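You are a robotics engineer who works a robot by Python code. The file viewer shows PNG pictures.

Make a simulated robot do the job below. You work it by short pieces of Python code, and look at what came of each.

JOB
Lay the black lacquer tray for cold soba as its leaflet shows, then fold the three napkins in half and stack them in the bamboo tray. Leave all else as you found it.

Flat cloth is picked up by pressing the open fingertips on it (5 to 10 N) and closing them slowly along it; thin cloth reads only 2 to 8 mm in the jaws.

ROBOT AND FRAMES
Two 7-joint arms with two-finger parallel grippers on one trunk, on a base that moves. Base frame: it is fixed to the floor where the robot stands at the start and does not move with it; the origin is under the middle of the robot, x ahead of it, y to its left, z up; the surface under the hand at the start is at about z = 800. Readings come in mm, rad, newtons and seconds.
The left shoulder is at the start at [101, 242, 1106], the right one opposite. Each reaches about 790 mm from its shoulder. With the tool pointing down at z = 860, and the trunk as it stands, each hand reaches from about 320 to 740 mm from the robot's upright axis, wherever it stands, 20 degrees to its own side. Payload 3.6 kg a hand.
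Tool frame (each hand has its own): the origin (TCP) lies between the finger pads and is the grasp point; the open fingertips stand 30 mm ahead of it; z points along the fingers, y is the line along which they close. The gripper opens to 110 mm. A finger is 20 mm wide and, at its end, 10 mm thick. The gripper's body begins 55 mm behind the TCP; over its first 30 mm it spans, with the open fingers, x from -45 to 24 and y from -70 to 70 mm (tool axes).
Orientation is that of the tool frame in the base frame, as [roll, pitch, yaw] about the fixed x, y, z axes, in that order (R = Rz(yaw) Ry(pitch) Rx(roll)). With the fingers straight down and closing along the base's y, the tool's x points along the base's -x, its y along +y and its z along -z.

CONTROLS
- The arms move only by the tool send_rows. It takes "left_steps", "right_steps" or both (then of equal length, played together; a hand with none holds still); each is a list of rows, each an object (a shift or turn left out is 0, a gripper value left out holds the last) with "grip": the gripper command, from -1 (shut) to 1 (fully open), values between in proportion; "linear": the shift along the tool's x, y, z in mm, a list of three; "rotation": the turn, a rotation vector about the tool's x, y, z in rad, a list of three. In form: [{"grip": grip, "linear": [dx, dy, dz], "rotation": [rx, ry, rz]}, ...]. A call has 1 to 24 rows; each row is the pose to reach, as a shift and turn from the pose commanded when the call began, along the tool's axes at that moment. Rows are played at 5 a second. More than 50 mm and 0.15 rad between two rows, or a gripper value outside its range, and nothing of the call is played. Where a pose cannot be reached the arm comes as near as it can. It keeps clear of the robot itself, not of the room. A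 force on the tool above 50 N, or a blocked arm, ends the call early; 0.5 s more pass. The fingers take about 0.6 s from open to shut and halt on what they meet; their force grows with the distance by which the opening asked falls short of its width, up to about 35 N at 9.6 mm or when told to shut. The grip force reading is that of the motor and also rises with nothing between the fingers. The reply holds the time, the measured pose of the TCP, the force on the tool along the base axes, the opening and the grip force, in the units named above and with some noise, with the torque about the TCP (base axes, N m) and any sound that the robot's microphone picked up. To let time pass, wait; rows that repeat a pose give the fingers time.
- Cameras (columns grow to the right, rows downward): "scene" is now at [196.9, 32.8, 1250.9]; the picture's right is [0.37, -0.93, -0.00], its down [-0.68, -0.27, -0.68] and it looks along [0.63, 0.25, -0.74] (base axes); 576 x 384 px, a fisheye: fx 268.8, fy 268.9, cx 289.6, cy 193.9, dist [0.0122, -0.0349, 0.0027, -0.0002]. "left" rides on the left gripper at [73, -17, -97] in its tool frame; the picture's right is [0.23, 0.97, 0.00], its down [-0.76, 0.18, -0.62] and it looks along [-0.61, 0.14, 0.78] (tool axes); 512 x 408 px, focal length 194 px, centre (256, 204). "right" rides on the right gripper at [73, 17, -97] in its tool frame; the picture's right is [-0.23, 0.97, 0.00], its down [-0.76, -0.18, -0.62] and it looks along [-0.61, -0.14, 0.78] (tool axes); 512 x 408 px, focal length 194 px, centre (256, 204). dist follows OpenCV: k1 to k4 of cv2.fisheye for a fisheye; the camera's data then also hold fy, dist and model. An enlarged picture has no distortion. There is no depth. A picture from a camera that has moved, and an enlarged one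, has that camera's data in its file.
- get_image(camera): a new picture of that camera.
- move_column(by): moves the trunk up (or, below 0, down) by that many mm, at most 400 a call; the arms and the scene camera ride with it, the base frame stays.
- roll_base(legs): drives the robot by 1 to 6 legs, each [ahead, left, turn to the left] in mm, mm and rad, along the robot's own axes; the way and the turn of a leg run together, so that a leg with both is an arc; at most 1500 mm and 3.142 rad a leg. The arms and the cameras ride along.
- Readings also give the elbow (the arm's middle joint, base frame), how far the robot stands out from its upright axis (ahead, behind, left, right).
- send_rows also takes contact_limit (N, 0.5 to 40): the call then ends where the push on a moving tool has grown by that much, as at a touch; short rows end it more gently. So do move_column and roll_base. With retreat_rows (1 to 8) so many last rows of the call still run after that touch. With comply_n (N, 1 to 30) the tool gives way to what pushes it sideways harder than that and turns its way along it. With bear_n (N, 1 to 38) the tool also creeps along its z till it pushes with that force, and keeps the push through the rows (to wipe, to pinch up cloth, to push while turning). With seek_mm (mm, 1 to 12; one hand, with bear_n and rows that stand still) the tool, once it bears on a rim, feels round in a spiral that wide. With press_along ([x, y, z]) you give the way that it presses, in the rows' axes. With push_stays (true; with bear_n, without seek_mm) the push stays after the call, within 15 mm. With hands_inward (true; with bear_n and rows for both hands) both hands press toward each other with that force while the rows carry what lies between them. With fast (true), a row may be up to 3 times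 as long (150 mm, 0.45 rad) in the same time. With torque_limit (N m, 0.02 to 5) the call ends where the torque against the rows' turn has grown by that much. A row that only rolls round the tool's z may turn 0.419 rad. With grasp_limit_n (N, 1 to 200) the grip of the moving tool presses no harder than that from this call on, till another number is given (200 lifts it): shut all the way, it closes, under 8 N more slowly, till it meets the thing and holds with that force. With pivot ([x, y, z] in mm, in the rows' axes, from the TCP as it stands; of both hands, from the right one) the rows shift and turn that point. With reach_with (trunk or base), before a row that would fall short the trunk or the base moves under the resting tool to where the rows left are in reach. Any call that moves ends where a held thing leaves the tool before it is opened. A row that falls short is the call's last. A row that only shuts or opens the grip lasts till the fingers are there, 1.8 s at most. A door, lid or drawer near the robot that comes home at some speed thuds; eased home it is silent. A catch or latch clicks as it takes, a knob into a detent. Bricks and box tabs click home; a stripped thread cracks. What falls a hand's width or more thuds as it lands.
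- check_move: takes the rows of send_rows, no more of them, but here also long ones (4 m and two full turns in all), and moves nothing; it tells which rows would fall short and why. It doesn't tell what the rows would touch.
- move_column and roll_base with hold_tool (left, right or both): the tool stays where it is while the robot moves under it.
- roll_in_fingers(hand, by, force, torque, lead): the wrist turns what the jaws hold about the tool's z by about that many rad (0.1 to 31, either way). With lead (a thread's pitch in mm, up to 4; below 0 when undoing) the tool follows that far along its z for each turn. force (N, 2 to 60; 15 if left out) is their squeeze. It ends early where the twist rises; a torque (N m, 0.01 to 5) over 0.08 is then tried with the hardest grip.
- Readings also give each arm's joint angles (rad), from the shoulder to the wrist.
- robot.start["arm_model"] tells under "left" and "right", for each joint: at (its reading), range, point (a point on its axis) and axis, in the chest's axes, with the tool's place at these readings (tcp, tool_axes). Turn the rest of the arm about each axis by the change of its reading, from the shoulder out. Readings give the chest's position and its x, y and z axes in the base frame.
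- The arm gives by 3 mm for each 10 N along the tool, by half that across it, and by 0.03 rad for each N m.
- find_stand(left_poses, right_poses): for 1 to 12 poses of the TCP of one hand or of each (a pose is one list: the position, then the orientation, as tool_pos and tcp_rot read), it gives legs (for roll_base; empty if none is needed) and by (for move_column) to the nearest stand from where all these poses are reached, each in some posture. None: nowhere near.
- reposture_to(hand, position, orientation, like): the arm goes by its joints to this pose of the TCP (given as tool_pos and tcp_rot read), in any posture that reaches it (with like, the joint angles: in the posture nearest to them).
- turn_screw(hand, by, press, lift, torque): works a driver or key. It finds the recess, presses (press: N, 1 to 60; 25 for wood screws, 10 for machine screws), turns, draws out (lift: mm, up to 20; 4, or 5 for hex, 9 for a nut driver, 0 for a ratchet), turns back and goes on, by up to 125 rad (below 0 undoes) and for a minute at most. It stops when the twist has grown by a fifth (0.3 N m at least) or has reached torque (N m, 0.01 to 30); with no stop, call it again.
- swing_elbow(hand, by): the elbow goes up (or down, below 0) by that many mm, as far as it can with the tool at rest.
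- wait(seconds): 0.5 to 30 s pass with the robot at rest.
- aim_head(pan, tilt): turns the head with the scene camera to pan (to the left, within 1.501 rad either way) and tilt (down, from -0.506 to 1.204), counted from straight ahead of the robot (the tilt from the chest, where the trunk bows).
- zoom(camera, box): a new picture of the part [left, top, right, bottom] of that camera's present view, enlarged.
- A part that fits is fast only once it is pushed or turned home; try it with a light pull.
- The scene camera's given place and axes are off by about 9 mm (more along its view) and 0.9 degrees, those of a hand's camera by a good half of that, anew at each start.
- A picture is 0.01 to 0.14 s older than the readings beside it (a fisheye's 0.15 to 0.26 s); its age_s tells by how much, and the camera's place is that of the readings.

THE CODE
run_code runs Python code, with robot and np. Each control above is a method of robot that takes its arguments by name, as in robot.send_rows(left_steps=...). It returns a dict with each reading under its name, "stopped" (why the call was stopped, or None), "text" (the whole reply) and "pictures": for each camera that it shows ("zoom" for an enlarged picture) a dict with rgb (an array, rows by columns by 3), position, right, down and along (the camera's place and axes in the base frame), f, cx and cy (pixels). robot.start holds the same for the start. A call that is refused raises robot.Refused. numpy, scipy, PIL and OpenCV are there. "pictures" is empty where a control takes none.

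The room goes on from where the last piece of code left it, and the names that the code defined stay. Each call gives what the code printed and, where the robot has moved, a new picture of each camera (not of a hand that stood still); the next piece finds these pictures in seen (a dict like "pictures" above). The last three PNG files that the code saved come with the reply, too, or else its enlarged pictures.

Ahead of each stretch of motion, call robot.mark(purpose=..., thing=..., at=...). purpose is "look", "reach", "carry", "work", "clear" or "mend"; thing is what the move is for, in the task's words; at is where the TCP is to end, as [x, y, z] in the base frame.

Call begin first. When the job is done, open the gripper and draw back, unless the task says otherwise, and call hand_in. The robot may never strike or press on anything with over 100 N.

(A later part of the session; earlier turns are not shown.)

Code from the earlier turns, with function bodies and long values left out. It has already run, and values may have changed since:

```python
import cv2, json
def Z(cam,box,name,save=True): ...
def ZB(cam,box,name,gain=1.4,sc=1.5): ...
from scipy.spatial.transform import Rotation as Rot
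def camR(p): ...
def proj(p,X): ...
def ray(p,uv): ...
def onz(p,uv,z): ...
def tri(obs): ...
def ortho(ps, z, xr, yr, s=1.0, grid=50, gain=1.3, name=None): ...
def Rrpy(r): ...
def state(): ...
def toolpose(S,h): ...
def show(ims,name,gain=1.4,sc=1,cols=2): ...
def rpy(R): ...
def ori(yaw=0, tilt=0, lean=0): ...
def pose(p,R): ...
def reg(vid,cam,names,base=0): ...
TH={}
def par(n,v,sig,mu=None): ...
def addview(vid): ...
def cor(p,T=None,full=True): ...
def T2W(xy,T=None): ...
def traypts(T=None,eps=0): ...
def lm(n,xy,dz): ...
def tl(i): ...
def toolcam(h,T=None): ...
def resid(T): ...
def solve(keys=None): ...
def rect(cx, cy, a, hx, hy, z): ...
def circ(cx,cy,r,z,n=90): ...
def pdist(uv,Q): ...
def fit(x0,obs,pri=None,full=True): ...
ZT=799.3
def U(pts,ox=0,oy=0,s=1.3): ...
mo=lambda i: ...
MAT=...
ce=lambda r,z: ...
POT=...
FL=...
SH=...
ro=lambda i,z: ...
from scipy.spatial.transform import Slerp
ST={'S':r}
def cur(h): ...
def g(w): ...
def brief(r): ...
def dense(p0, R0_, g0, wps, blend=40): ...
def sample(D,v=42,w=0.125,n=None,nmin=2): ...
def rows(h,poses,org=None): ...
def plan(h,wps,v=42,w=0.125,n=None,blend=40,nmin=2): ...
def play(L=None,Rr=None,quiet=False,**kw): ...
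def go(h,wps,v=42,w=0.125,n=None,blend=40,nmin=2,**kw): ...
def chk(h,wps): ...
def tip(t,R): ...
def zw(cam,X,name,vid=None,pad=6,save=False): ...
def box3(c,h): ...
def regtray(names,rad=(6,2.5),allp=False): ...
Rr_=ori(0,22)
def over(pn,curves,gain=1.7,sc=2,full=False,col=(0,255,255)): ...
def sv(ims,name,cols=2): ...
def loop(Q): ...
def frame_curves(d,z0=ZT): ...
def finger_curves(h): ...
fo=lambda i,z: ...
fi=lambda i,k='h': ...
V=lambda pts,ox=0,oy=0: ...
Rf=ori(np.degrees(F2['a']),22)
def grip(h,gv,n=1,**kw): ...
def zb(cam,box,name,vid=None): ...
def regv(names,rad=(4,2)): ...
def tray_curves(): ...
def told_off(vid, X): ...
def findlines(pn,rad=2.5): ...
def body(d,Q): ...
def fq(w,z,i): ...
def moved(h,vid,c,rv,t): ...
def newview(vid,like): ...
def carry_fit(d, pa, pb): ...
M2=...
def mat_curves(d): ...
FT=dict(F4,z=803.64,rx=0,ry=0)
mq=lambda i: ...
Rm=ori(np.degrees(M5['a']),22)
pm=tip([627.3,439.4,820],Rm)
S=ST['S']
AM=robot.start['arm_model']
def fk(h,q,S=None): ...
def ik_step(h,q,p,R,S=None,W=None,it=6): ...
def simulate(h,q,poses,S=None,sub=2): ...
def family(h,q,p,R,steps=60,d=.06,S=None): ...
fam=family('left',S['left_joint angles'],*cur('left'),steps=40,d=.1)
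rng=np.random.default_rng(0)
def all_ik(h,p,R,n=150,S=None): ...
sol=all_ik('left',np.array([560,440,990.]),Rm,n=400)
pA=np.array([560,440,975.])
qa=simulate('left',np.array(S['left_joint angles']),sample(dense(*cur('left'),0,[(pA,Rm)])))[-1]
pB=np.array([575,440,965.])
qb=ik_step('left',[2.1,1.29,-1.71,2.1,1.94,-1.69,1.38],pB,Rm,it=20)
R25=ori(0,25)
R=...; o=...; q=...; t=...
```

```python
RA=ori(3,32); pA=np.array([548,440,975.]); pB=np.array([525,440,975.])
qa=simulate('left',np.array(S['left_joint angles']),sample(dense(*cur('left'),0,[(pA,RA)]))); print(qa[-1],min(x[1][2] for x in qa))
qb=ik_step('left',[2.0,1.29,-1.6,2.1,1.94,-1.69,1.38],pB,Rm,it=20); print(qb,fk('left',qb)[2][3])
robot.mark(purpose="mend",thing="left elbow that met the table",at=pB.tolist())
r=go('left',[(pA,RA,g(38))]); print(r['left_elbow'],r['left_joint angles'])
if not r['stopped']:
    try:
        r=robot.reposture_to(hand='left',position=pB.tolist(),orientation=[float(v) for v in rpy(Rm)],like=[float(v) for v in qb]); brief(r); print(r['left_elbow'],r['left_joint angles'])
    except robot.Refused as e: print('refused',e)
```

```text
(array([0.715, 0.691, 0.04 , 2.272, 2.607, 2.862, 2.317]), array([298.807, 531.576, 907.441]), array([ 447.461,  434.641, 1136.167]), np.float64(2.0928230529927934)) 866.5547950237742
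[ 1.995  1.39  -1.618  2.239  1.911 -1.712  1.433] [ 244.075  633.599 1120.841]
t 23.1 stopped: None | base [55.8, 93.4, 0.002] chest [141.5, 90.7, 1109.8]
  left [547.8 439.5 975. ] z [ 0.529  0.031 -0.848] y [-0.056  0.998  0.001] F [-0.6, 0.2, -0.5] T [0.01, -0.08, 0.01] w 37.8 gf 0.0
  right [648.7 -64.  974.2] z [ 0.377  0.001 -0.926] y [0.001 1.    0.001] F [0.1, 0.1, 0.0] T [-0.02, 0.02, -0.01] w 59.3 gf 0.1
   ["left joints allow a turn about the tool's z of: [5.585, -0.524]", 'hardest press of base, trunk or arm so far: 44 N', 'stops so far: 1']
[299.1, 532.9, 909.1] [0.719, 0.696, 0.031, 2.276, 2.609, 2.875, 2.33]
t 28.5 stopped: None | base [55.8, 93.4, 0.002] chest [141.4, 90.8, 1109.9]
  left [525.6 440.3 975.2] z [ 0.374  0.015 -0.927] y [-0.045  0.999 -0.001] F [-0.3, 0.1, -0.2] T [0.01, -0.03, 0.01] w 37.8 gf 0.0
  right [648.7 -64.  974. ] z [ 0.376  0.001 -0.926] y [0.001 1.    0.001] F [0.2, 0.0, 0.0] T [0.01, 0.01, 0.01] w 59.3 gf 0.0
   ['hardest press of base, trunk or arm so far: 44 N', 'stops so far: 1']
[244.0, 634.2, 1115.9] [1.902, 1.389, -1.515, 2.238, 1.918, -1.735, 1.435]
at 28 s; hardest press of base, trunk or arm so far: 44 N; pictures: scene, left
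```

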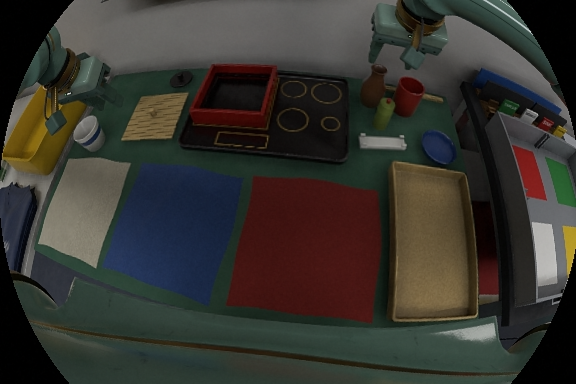

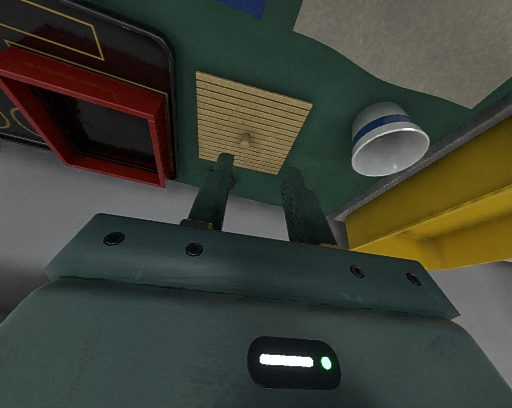

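```python
def wallx(y): return 793+(y-80)*0.033
def guard(h,poses):
    S=ST['S']; o=simulate(h,np.array(S[h+'_joint angles']),poses,sub=1); rg=np.array(AM[h]['range'])
    ez=min(x[1][2] for x in o); err=max(x[3] for x in o); lim=min(np.minimum(x[0]-rg[:,0],rg[:,1]-x[0]).min() for x in o)
    def dsh(w): return np.linalg.norm([max(0,699+(w[1]-80)*.03-w[0]),max(0,80-w[1],w[1]-520),max(0,1085-w[2])])
    sh=min(dsh(x[2]) for x in o)
    wl=min(wallx(X[1])-X[0] for p,R,_ in poses for X in [p+R@[a,b,c] for a in (-45,24) for b in (-70,70) for c in (-55,-85)])
    print(f'  guard {h}: elbow z {ez:.0f} ik err {err:.1f} joint margin {lim:.2f} wrist-shelf {sh:.0f} body-wall {wl:.0f}')
    return ez>950 and err<4 and sh>68 and wl>3
_play=play
def play(L=None,Rr=None,quiet=False,force=False,**kw):
    ok=[guard(h,q) for h,q in (('left',L),('right',Rr)) if q]
    if not all(ok) and not force: raise Exception('guard')
    return _play(L,Rr,quiet,**kw)
def brief(r):
    ST['S']=r
    print('t',r.get('t'),'stopped:',r['stopped'])
    for h in ('left','right'):
        p,R=toolpose(r,h); print(' ',h,p,'z',R[:,2],'y',R[:,1],'F',r[h+'_force'],'T',r[h+'_torque'],'w',r[h+'_gripper_width'],'gf',r[h+'_grip_force'],'elbow',np.round(r[h+'_elbow']))
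    ex=[l for l in r['text'].split('\n') if not any(l.startswith(k) for k in ('t:','left_','right_','trunk travel','robot x','stands out','chest ','head pan','left joints allow','right joints allow','stops so','stopped in','hardest'))]
    if ex: print('  ',ex)
pm=tip([625,439.4,815],Rm)
robot.mark(purpose="reach",thing="bamboo mat",at=pm.round().tolist())
r=go('left',[(pm+[-8,0,32],Rm,g(36))])
zb('left',[140,5,410,220],'l6_mat','L6'); sv([over('l6_mat',mat_curves(dict(MAT,z=ZT+1))+finger_curves('left'))],'v1')
```

```text
guard left: elbow z 1087 ik err 0.0 joint margin 0.31 wrist-shelf 178 body-wall 172
t 29.8 stopped: None
  left [605.1 439.  874.3] z [ 0.372  0.021 -0.928] y [-0.053  0.999  0.001] F [-0.2, 0.3, -0.6] T [0.0, -0.04, 0.03] w 37.8 gf 0.1 elbow [ 306.  609. 1090.]
  right [648.7 -64.  974.1] z [ 0.377  0.001 -0.926] y [0.001 1.    0.001] F [0.1, -0.2, 0.0] T [0.03, 0.01, 0.02] w 59.3 gf 0.0 elbow [ 427. -312. 1146.]
at 30 s; hardest press of base, trunk or arm so far: 44 N; pictures: scene, left, v1.png
```

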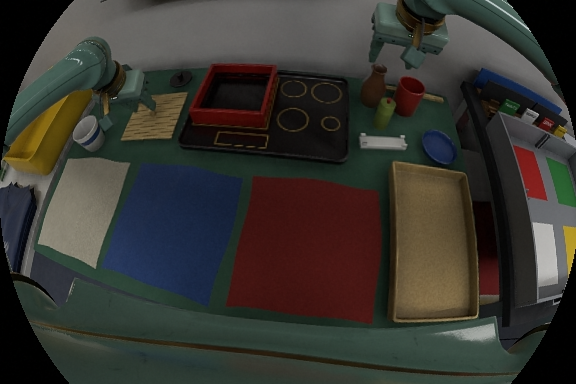

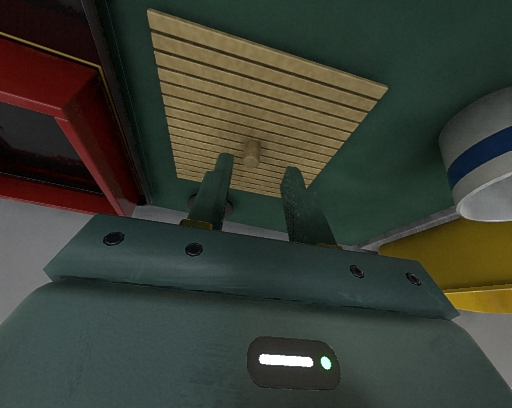

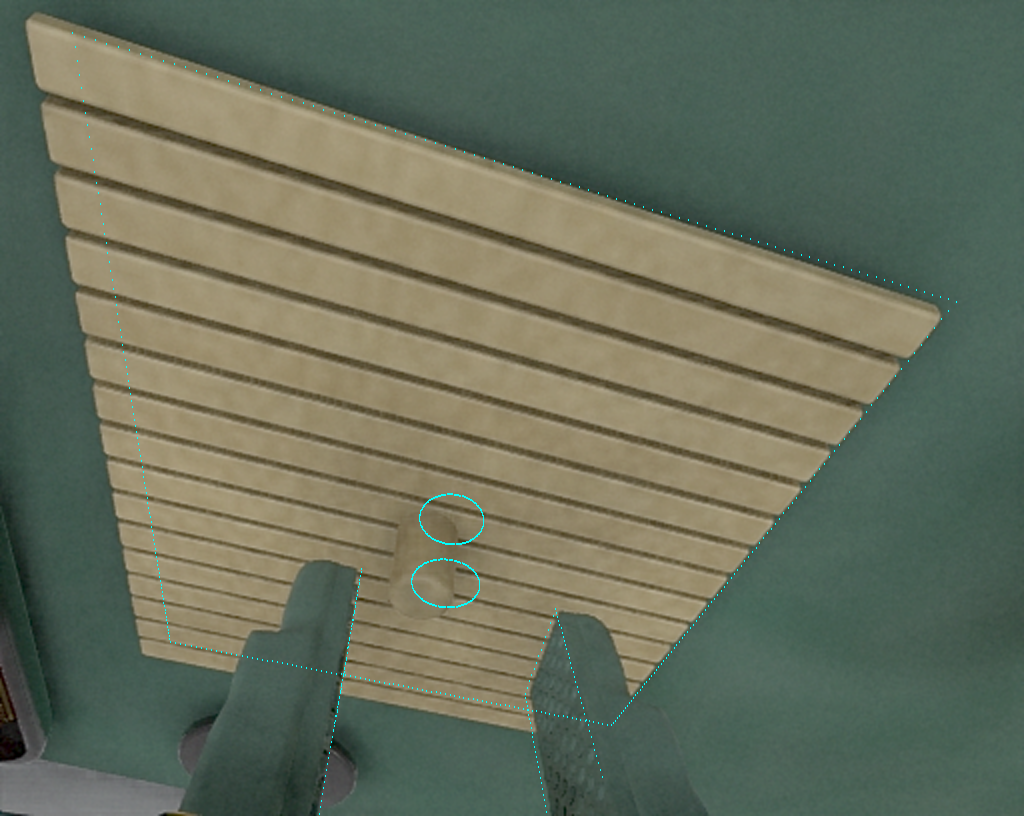

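```python
def camshift(h):
    a=cv2.cvtColor(robot.start['pictures'][h]['rgb'],cv2.COLOR_RGB2GRAY).astype(np.float32); b=cv2.cvtColor(robot.get_image(camera=h)['pictures'][h]['rgb'],cv2.COLOR_RGB2GRAY).astype(np.float32)
    out=[]
    for u,v in {'left':[(115,239),(195,250),(358,272),(414,279),(326,363)],'right':[(90,295),(149,287),(319,267),(404,257),(246,394)]}[h]:
        W=np.eye(2,3,dtype=np.float32); k=12
        try: cv2.findTransformECC(a[v-k:v+k,u-k:u+k],b[v-k:v+k,u-k:u+k],W,cv2.MOTION_TRANSLATION,(3,50,1e-5),None,1); out.append(W[:,2].copy())
        except Exception: out.append([np.nan,np.nan])
    return np.array(out)
print(camshift('left').T,camshift('right').T,sep='\n')
ob=[('l6_mat',mq(2),V((25,21))),('l6_mat',mq(3),V((943,316))),('l6_mat',mq(1),V((142,654))),('l6_mat',mq([0,1]),V([(400,708),(530,731)])),('l6_mat',mq([0,3]),V([(635,695),(804,483)])),('l6_mat',mq([1,2]),V([(84,342)])),('l6_mat',lambda d:body(d,[0,0,d['hk']]),V((421,597)))]
M6=fit(dict(M2,rx=0,ry=0),ob,pri=dict(wx=(70,.2),wy=(70.2,.2),h=(6,.01),hk=(25.5,1),rx=(0,10),ry=(0,10)),full=False)
```

```text
[[-0.459 -0.594 -0.795 -0.874 -0.742]
 [ 0.048  0.103  0.384  0.34  -0.1  ]]
[[-0.11  -0.123 -0.105 -0.163 -0.234]
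 [-0.021  0.006  0.099  0.126 -0.029]]
{'x': 623.7, 'y': 434.6, 'a': 0.034, 'wx': 70.0, 'wy': 70.2, 'h': 6.0, 'hk': 25.2, 'z': 807.1, 'rx': 4.0, 'ry': -12.5} rms 0.53
at 30 s; hardest press of base, trunk or arm so far: 44 N; pictures: none, as the robot has not moved
```

```python
_zb=zb
def zb(cam,box,name,vid=None):
    p=_zb(cam,box,name,vid)
    if cam!='scene':
        s=np.nanmedian(camshift(cam),0); s=np.where(np.abs(s)<2.5,s,0); p['cx']+=s[0]*p['f']/194.3; p['cy']+=s[1]*p['f']/194.3
    return p
Rm=ori(np.degrees(0.036),22); pm=tip([626,435.1,819],Rm)
robot.mark(purpose="reach",thing="bamboo mat",at=pm.round().tolist())
r=go('left',[(pm,Rm,g(30))],v=16)
if not r['stopped']: r=grip('left',-1,grasp_limit_n=25)
```

```text
guard left: elbow z 1080 ik err 0.0 joint margin 0.60 wrist-shelf 177 body-wall 164
t 30.9 stopped: None
  left [615.4 434.6 846.3] z [ 0.376  0.015 -0.926] y [-0.031  1.     0.003] F [-0.7, 0.4, -0.4] T [-0.02, -0.09, 0.0] w 30.8 gf 0.1 elbow [ 316.  603. 1079.]
  right [648.8 -64.  974. ] z [ 0.376  0.001 -0.926] y [0.001 1.    0.001] F [0.1, -0.3, -0.2] T [0.04, 0.0, 0.02] w 59.3 gf 0.1 elbow [ 427. -312. 1145.]
t 32.0 stopped: None
  left [615.3 434.7 847.4] z [ 0.376  0.015 -0.926] y [-0.031  1.     0.003] F [0.3, 0.3, 1.1] T [0.02, 0.0, 0.01] w 12.5 gf 23.0 elbow [ 316.  603. 1079.]
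  right [648.7 -64.  974. ] z [ 0.376  0.001 -0.926] y [0.001 1.    0.001] F [-0.1, 0.1, -0.1] T [-0.01, -0.02, 0.0] w 59.3 gf 0.1 elbow [ 427. -312. 1145.]
at 32 s; hardest press of base, trunk or arm so far: 44 N; pictures: scene, left
```

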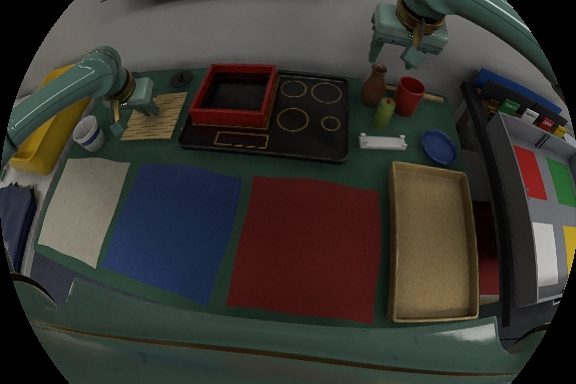

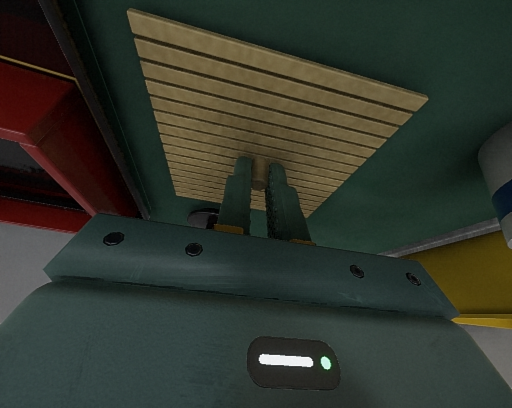

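```python
p,R=cur('left'); Rp=Rot.from_euler('z',-0.088).as_matrix()@R
robot.mark(purpose="carry",thing="bamboo mat",at=[666,238,870])
r=go('left',[(p+[0,0,72],R),([662,262,918],Rp),([666.4,238,903],Rp)],v=36,blend=25)
zb('left',[90,0,470,303],'l7_mat','L7'); zb('left',[0,0,270,215],'l7_c','L7'); zb('left',[242,0,512,215],'l7_d','L7')
sv([over('l7_mat',[])],'v1')
```

```text
guard left: elbow z 1083 ik err 0.0 joint margin 0.61 wrist-shelf 109 body-wall 109
t 34.4 stopped: None
  left [667.1 238.  902.6] z [ 0.379 -0.016 -0.925] y [0.049 0.999 0.003] F [-0.2, 0.1, -0.9] T [0.01, -0.02, 0.03] w 12.5 gf 23.7 elbow [ 436.  482. 1100.]
  right [648.7 -63.9 974. ] z [ 0.376 -0.001 -0.926] y [ 0.002  1.    -0.001] F [0.1, -0.3, 0.2] T [0.04, 0.01, 0.02] w 59.3 gf 0.0 elbow [ 427. -312. 1146.]
at 34 s; hardest press of base, trunk or arm so far: 44 N; pictures: scene, left, v1.png
```

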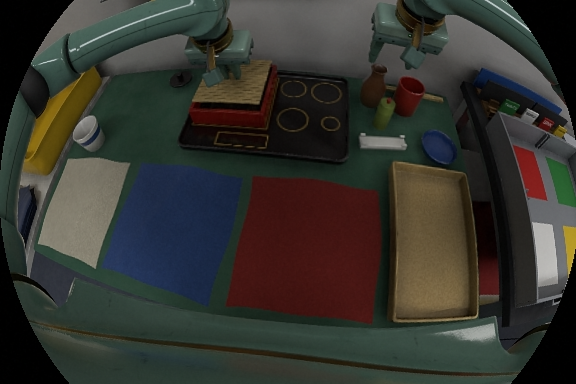

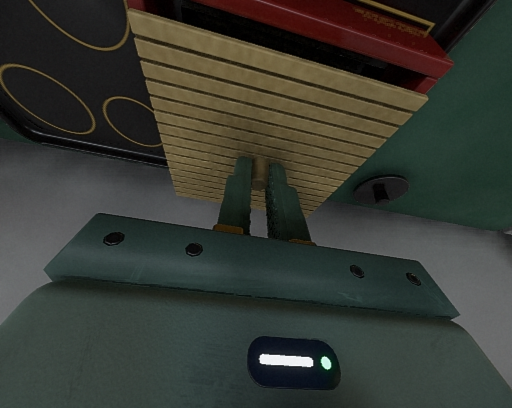

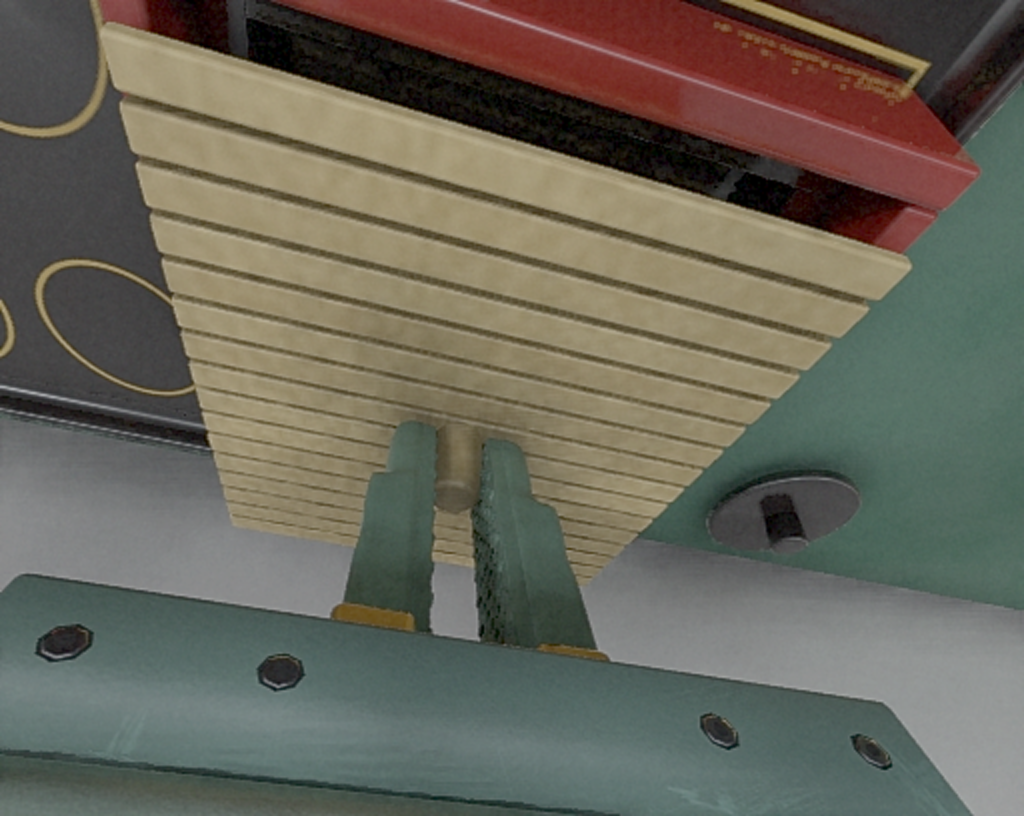

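```python
TH['v_L7']=np.array([-1,2,-5,0,.01,0.])
regv(['l7_c','l7_d'],rad=(5,3,2)); print(told_off('L7',cur('left')[0]))
pn='l7_mat'
ob=[(pn,mq(2),V((101,27))),(pn,mq(3),V((912,264))),(pn,mq(1),V((232,526))),(pn,mq([0,1]),V([(350,545),(470,566)])),(pn,mq([0,3]),V([(586,583),(745,427)])),(pn,mq([1,2]),V([(172,295)])),(pn,lambda d:body(d,[0,0,d['hk']]),V((455,498)))]
M7=fit(dict(M6,x=675,y=242,z=855,a=-.04),ob,pri=dict(wx=(70,.2),wy=(70.2,.2),h=(6,.01),hk=(25.2,.5),rx=(0,20),ry=(0,20)))
FT=dict(FT,x=675.0,y=242.2)
fc=[body(FT,loop(rect(0,0,0,w,w,z))) for w,z in ((80,0),(80,40.3),(72.5,40.3))]
mc=[body(M7,loop(rect(0,0,0,70,70.2,6)))]
zw('scene',box3([670,240,835],[95,95,30]),'g_fr','G'); zw('scene',box3([665,80,804],[85,70,0]),'g_trayR','G'); regv(['g_fr','g_trayR'],rad=(2,))
sv([over('l7_mat',fc+mc+tray_curves(),full=True)],'v1'); sv([over('g_fr',fc+mc,full=True)],'v2')
```

```text
lines [39, 0] rms 0.33 {'L7': array([-0.217,  0.37 , -4.866, -0.003,  0.008,  0.008])}
[ 0.875  2.536 -5.74 ]
{'x': 675.8, 'y': 240.7, 'a': -0.042, 'wx': 70.0, 'wy': 70.2, 'h': 6.0, 'hk': 25.6, 'z': 856.5, 'rx': -8.8, 'ry': -6.0} rms 0.37
lines [27, 81] rms 0.33 {'G': array([-0.605, -0.698, -0.706, -0.001, -0.   , -0.   ])}
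at 34 s; hardest press of base, trunk or arm so far: 44 N; pictures: v1.png, v2.png
```

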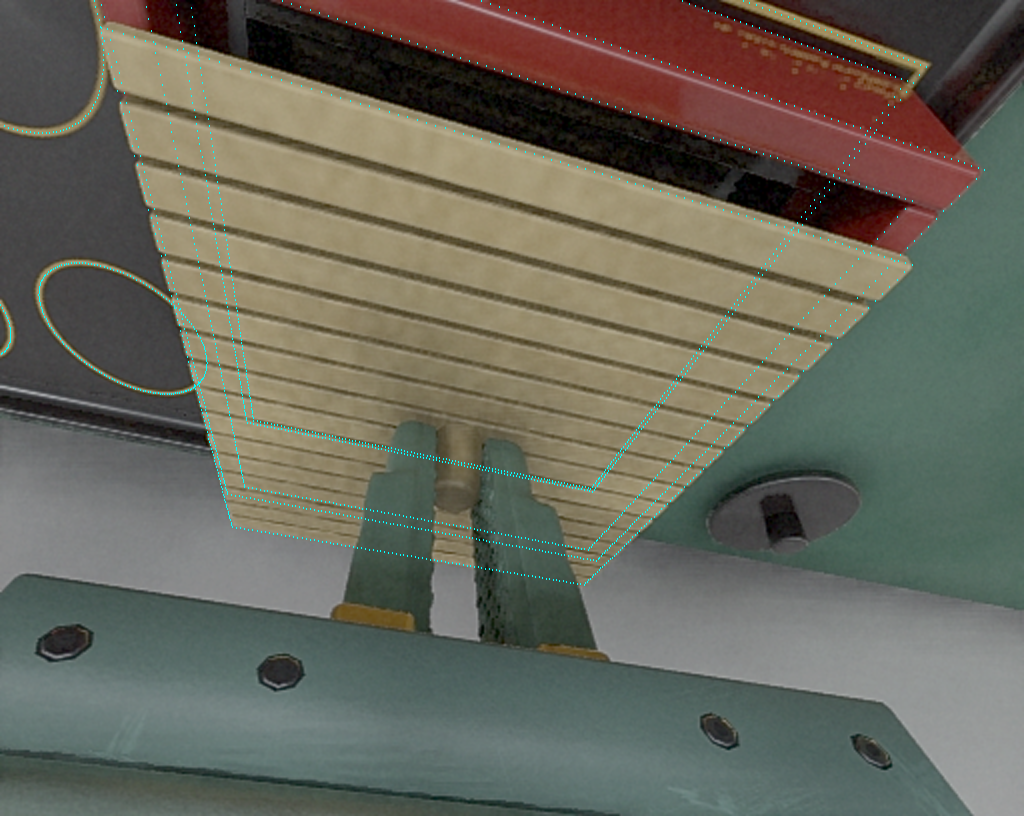

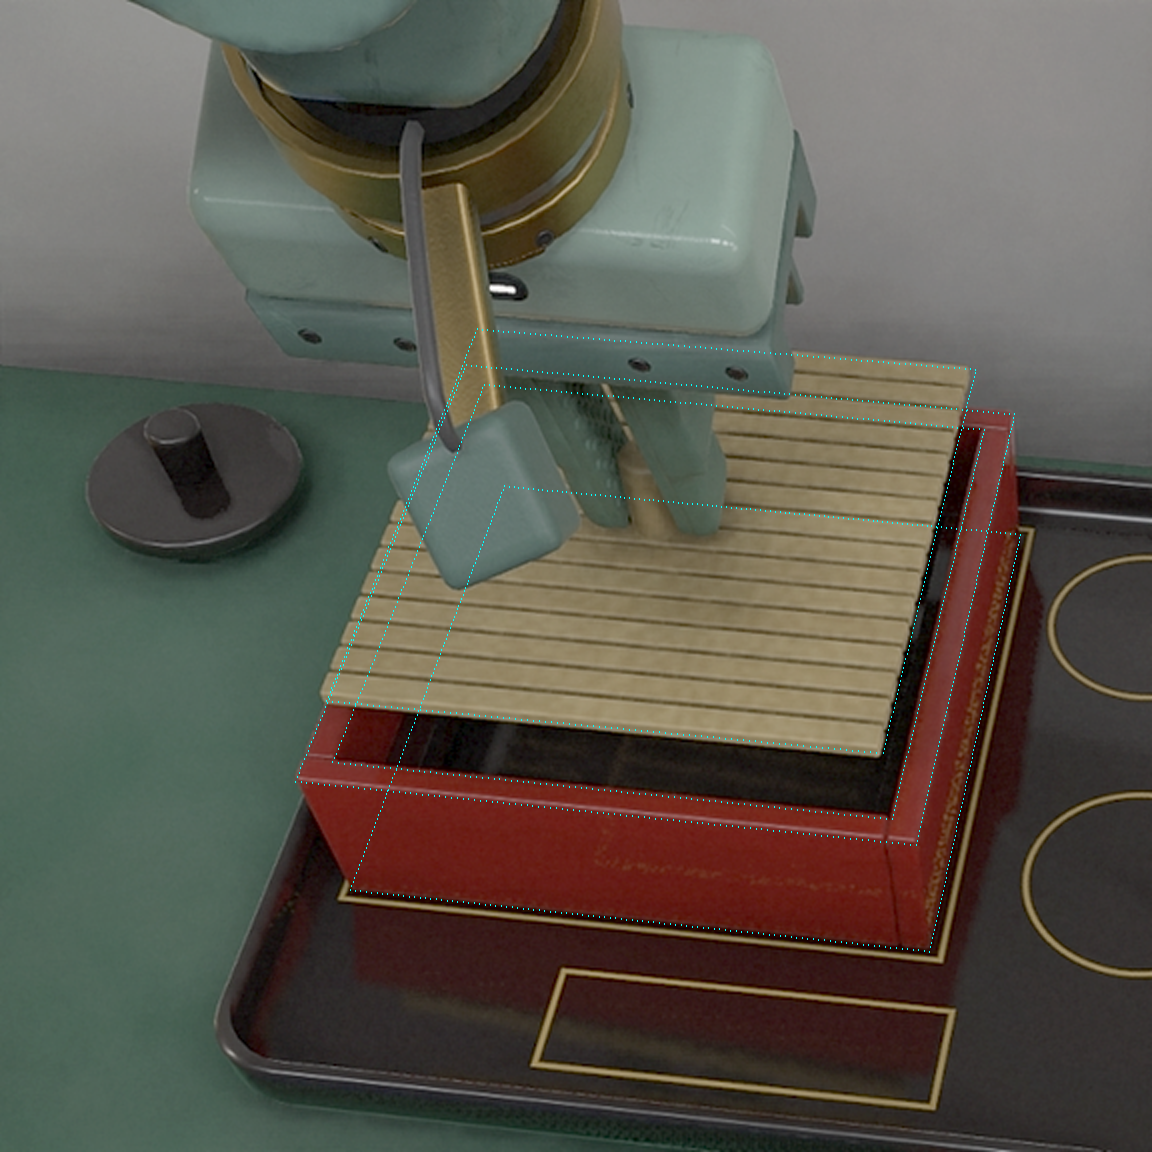

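```python
p1,R1=moved('left','L7',np.array([M7['x'],M7['y'],M7['z']]),[0.006,0.004,0.0],[-0.6,1.1,-35])
robot.mark(purpose="carry",thing="bamboo mat",at=p1.round().tolist()); print(p1)
q=[(p1+[0,0,dz],R1,-1) for dz in (30,25,20,15,10,6,3,1,-1,-3,-5)]
r=play(L=q,contact_limit=3)
```

```text
[666.662 238.858 867.629]
  guard left: elbow z 1078 ik err 0.0 joint margin 0.84 wrist-shelf 109 body-wall 109
t 37.3 stopped: stopped in row 11 (left hand): the force on the tool changed by as much as was asked; the commanded pose now lies on the row's line, as far along as the tool got
  left [666.6 239.2 866.8] z [ 0.37  -0.019 -0.929] y [ 0.051  0.999 -0.   ] F [-0.8, 0.0, -0.4] T [0.04, -0.1, 0.02] w 12.5 gf 23.5 elbow [ 435.  481. 1080.]
  right [648.7 -64.1 974. ] z [ 0.376  0.001 -0.926] y [0.001 1.    0.001] F [-0.3, -0.5, 0.2] T [0.06, -0.03, 0.03] w 59.3 gf 0.2 elbow [ 427. -312. 1146.]
at 37 s; hardest press of base, trunk or arm so far: 44 N; pictures: scene, left
```

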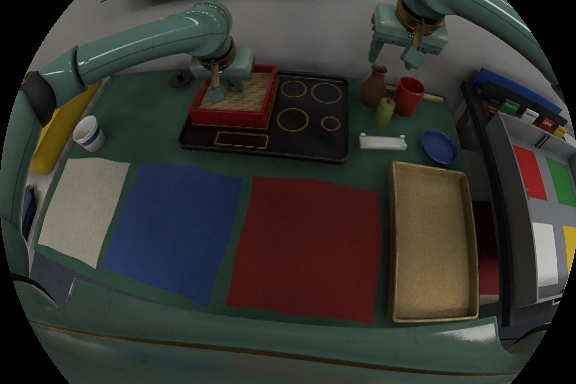

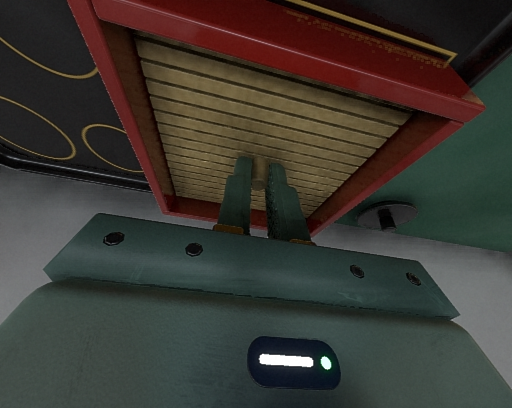

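```python
zb('right',[290,0,512,177],'r2_tray','R2'); regv(['r2_tray'],rad=(5,3,2)); print(told_off('R2',cur('right')[0]),told_off('R2',np.array([700,-60,880.])))
zb('right',[120,15,330,182],'r2_b','R2')
zw('scene',box3([680,-100,845],[70,75,55]),'g_b','G')
cc_=lambda d,r,z:circ(d['x'],d['y'],r,ZT+z)
cv=[cc_(FL,FL['r'],FL['h']),cc_(FL,FL['rb'],0),cc_(FL,27,35),cc_(FL,13,82),cc_(POT,POT['r'],POT['h']),cc_(POT,POT['rb'],0),cc_(SH,SH['r'],SH['h']),cc_(SH,SH['rb'],0)]
sv([over('r2_b',cv,full=True)],'v1'); sv([over('g_b',cv,full=True,sc=1.6)],'v2')
```

```text
lines [42] rms 0.32 {'R2': array([ 0.041,  0.239,  2.135,  0.003, -0.002, -0.002])}
[2.079 1.742 2.329] [2.311 1.953 2.465]
at 37 s; hardest press of base, trunk or arm so far: 44 N; pictures: v1.png, v2.png
```

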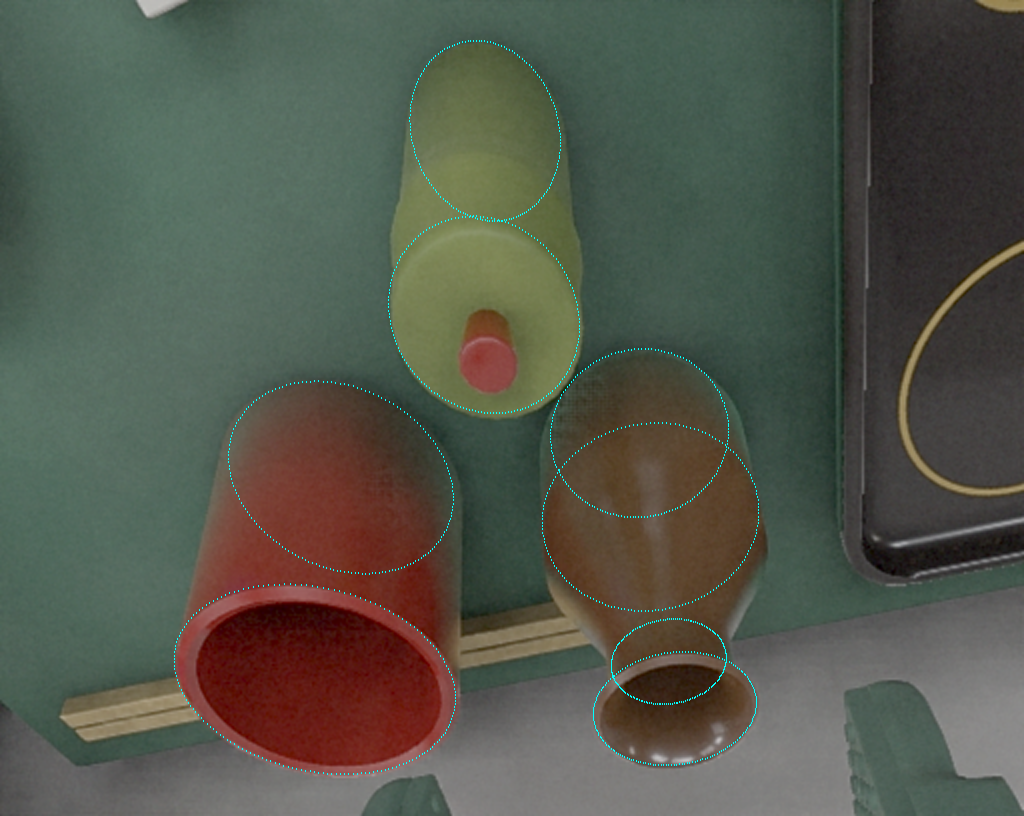

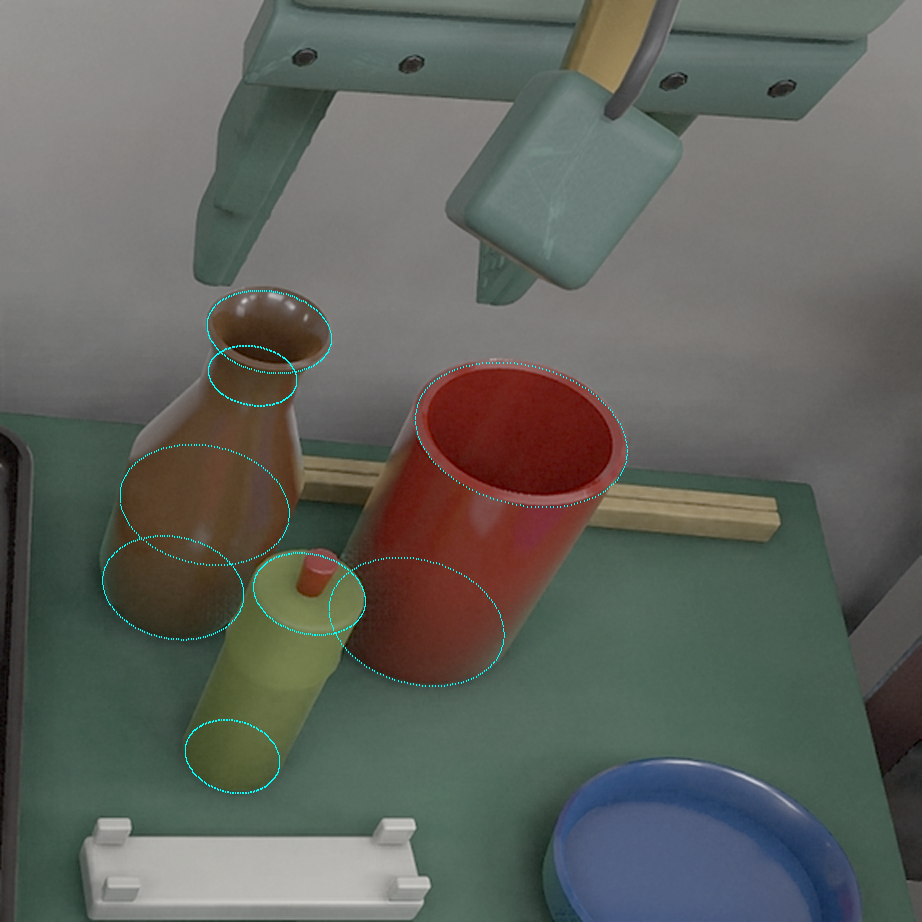

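```python
p,R=cur('left')
robot.mark(purpose="clear",thing="bamboo mat",at=(p+[0,0,45]).round().tolist())
r=play(L=[(p,R,g(20)),(p,R,g(30))],quiet=True)
R25=ori(0,25); pf=tip([709.1,-62.6,877.3],Rr_)
robot.mark(purpose="reach",thing="brown flask",at=pf.round().tolist())
p,R=cur('left')
qL=plan('left',[(p+[-6,0,50],R,g(32)),(tip([722,390,885],R25),R25,g(36)),(tip([742,409,856],R25),R25,g(36))],v=36,blend=25)
qR=plan('right',[(pf-32*Rr_[:,2],Rr_,g(54)),(pf,Rr_,g(54))],n=len(qL),blend=20)
r=play(qL,qR)
zb('right',[150,60,370,235],'r3_b','R3'); newview('R3','R2')
sv([over('r3_b',cv+finger_curves('right')[:0],full=True)],'v1')
```

```text
guard left: elbow z 1079 ik err 0.0 joint margin 0.86 wrist-shelf 115 body-wall 109
  guard left: elbow z 1078 ik err 0.0 joint margin 0.82 wrist-shelf 67 body-wall 55
  guard right: elbow z 1101 ik err 0.0 joint margin 0.77 wrist-shelf 158 body-wall 67
Traceback (most recent call last):
  File "code42", line 9, in <module>
    r=play(qL,qR)
  File "code35", line 13, in play
    if not all(ok) and not force: raise Exception('guard')
                                  ^^^^^^^^^^^^^^^^^^^^^^^^
Exception: guard
at 38 s; hardest press of base, trunk or arm so far: 44 N; pictures: scene, left
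```

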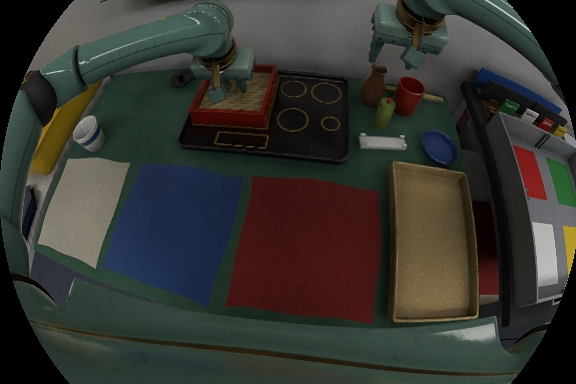

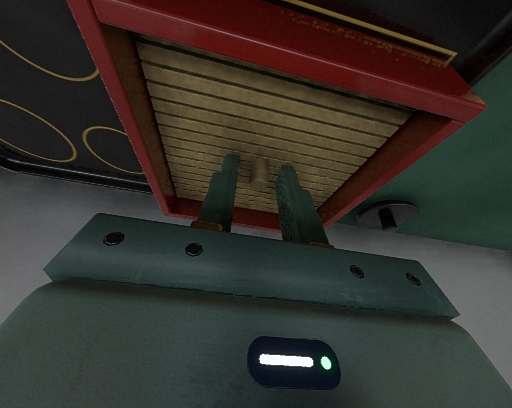

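```python
R28=ori(0,28); p,R=cur('left')
qL=plan('left',[(p+[-6,0,50],R,g(32)),(tip([712,385,880],R28),R28,g(36)),(tip([735,409,853],R28),R28,g(36))],v=36,blend=25)
qR=plan('right',[(pf-32*Rr_[:,2],Rr_,g(54)),(pf,Rr_,g(54))],n=len(qL),blend=20)
r=play(qL,qR)
zb('right',[150,60,370,235],'r3_b','R3'); newview('R3','R2')
sv([over('r3_b',cv,full=True)],'v1')
```

```text
guard left: elbow z 1076 ik err 0.0 joint margin 0.80 wrist-shelf 86 body-wall 67
  guard right: elbow z 1101 ik err 0.0 joint margin 0.77 wrist-shelf 158 body-wall 67
t 40.1 stopped: None
  left [721.4 409.3 879.6] z [ 0.471  0.001 -0.882] y [-0.     1.     0.001] F [-0.6, 0.2, -0.5] T [0.01, -0.07, 0.02] w 35.9 gf 0.1 elbow [ 381.  553. 1073.]
  right [697.9 -63.  905.5] z [ 0.373 -0.001 -0.928] y [ 0.001  1.    -0.001] F [-0.1, 0.1, 0.0] T [-0.01, 0.0, 0.0] w 53.4 gf 0.2 elbow [ 443. -287. 1101.]
at 40 s; hardest press of base, trunk or arm so far: 44 N; pictures: scene, right, left, v1.png
```

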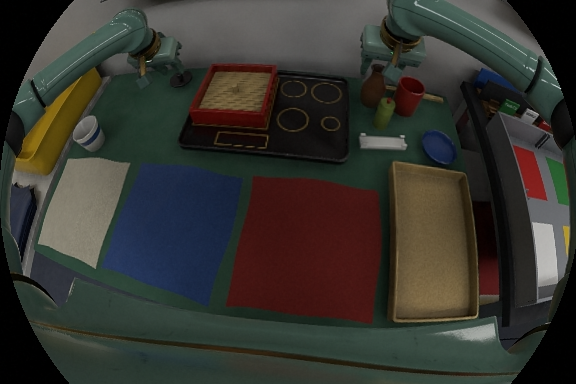

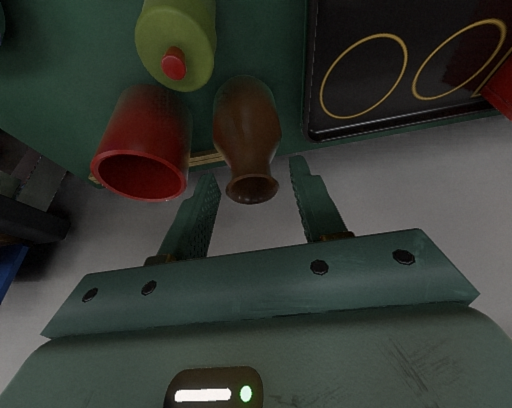

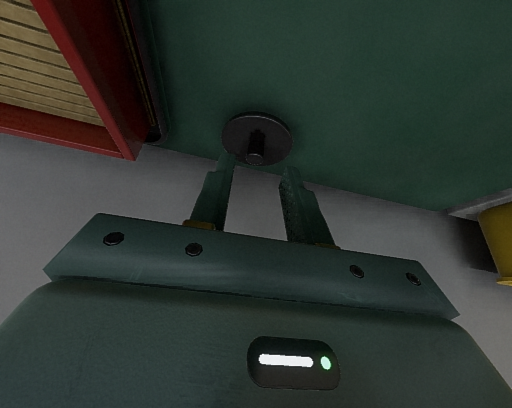

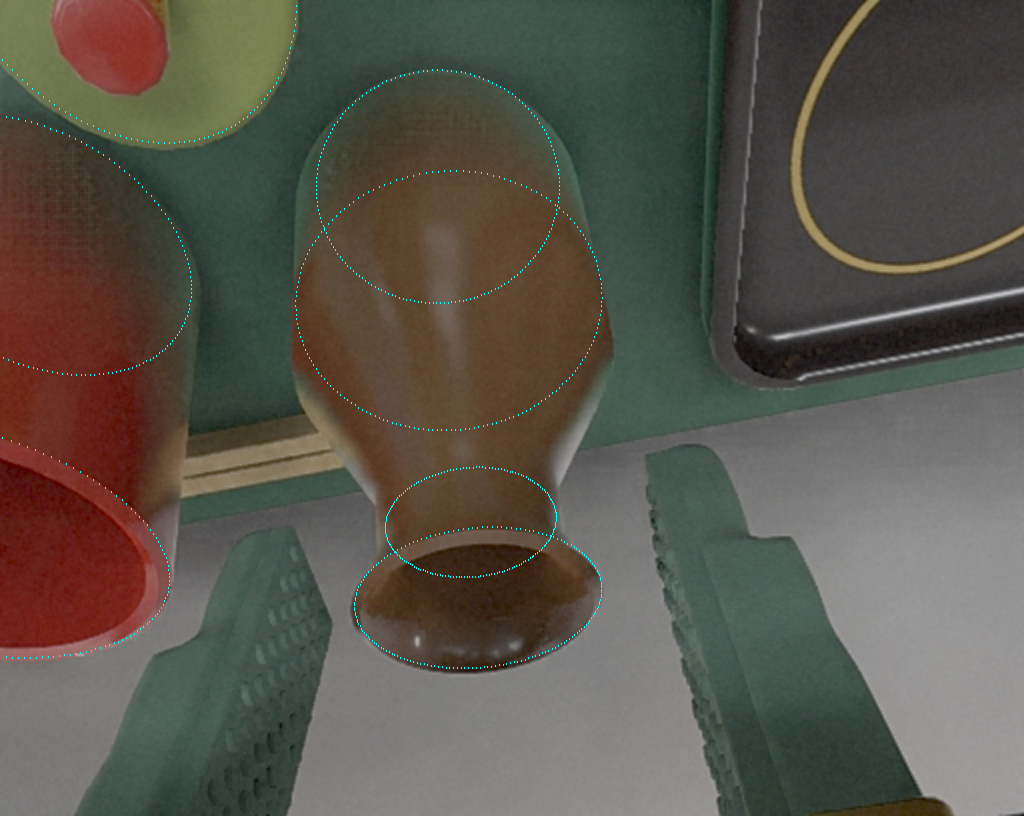

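```python
def toolgrid(h):
    p,R=cur(h); out=[]
    for z in (-55,-85,-125): out.append(p+loop(np.array([[24,70,z],[24,-70,z],[-45,-70,z],[-45,70,z]]))@R.T)
    for z in (-150,-190): out.append(p+circ(0,0,45,z)@R.T)
    return out
zw('scene',box3([660,410,960],[70,80,120]),'h_l','G'); zw('scene',box3([650,-63,980],[70,80,120]),'h_r','G')
sh=[np.array([[793,80,1098],[699,84,1098],[709,517,1098],[803,515,1098]])]
sv([over('h_l',toolgrid('left')+sh,full=True,sc=1.5),over('h_r',toolgrid('right')+sh,full=True,sc=1.5)],'v1')
```

```text
at 40 s; hardest press of base, trunk or arm so far: 44 N; pictures: v1.png
```

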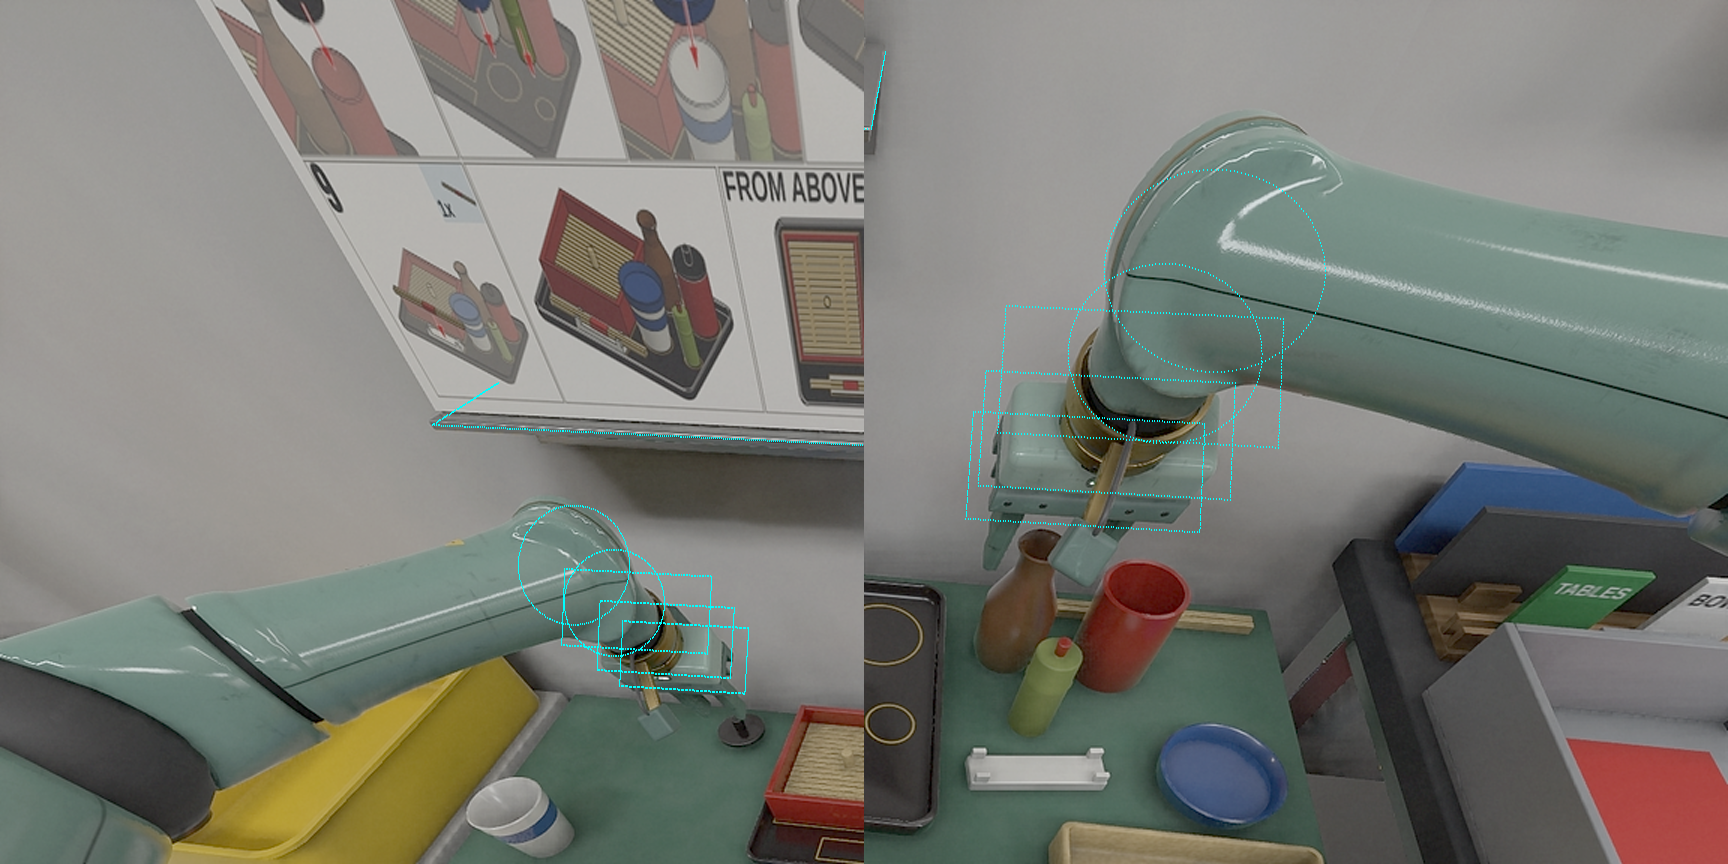

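```python
p,R=cur('right'); R29=ori(0,29); lip=np.array([702.5,-62.6,893.5]); pf=lip-13*R29[:,2]
robot.mark(purpose="reach",thing="brown flask",at=pf.round().tolist())
r=go('right',[(pf,R29,g(44))],n=3,quiet=True)
r=grip('right',-1,grasp_limit_n=18)
p,R=cur('right')
if r['right_gripper_width']>28:
    robot.mark(purpose="carry",thing="brown flask",at=(p+[12,178,5]).round().tolist())
    r=go('right',[(p+[0,0,34],R),(p+[10,170,34],R),(p+[11.9,178,17],R)],v=32,blend=18)
    zb('right',[130,0,400,215],'r4_b','R4'); zb('right',[0,0,270,215],'r4_c','R4'); newview('R4','R2'); regv(['r4_b','r4_c'],rad=(5,3,2)); print(told_off('R4',cur('right')[0]))
    sv([over('r4_b',tray_curves(),full=True)],'v1')
```

```text
guard right: elbow z 1096 ik err 0.0 joint margin 0.88 wrist-shelf 161 body-wall 70
t 41.8 stopped: None
  left [721.4 409.3 879.4] z [ 0.471  0.001 -0.882] y [-0.     1.     0.001] F [-0.7, 0.2, -0.2] T [0.0, -0.07, 0.01] w 35.9 gf 0.1 elbow [ 381.  553. 1073.]
  right [695.6 -62.1 904.9] z [ 0.486  0.001 -0.874] y [0.001 1.    0.001] F [0.0, -0.1, 0.1] T [0.03, -0.03, 0.01] w 35.5 gf 15.8 elbow [ 437. -299. 1096.]
  guard right: elbow z 1101 ik err 0.0 joint margin 0.45 wrist-shelf 85 body-wall 72
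t 44.7 stopped: None
  left [721.2 409.3 879.5] z [ 0.471  0.001 -0.882] y [-0.     1.     0.001] F [-0.3, 0.3, -0.4] T [-0.01, -0.04, 0.01] w 35.9 gf 0.1 elbow [ 381.  553. 1073.]
  right [708.5 115.2 920.7] z [ 0.489 -0.001 -0.872] y [ 0.001  1.    -0.001] F [-0.1, -0.4, -1.4] T [0.04, -0.02, 0.03] w 35.5 gf 16.7 elbow [ 474. -137. 1106.]
lines [15, 20] rms 0.32 {'R4': array([-0.418,  0.938,  1.067,  0.002, -0.001,  0.   ])}
[1.436 2.642 1.103]
at 45 s; hardest press of base, trunk or arm so far: 44 N; pictures: scene, right, v1.png
```

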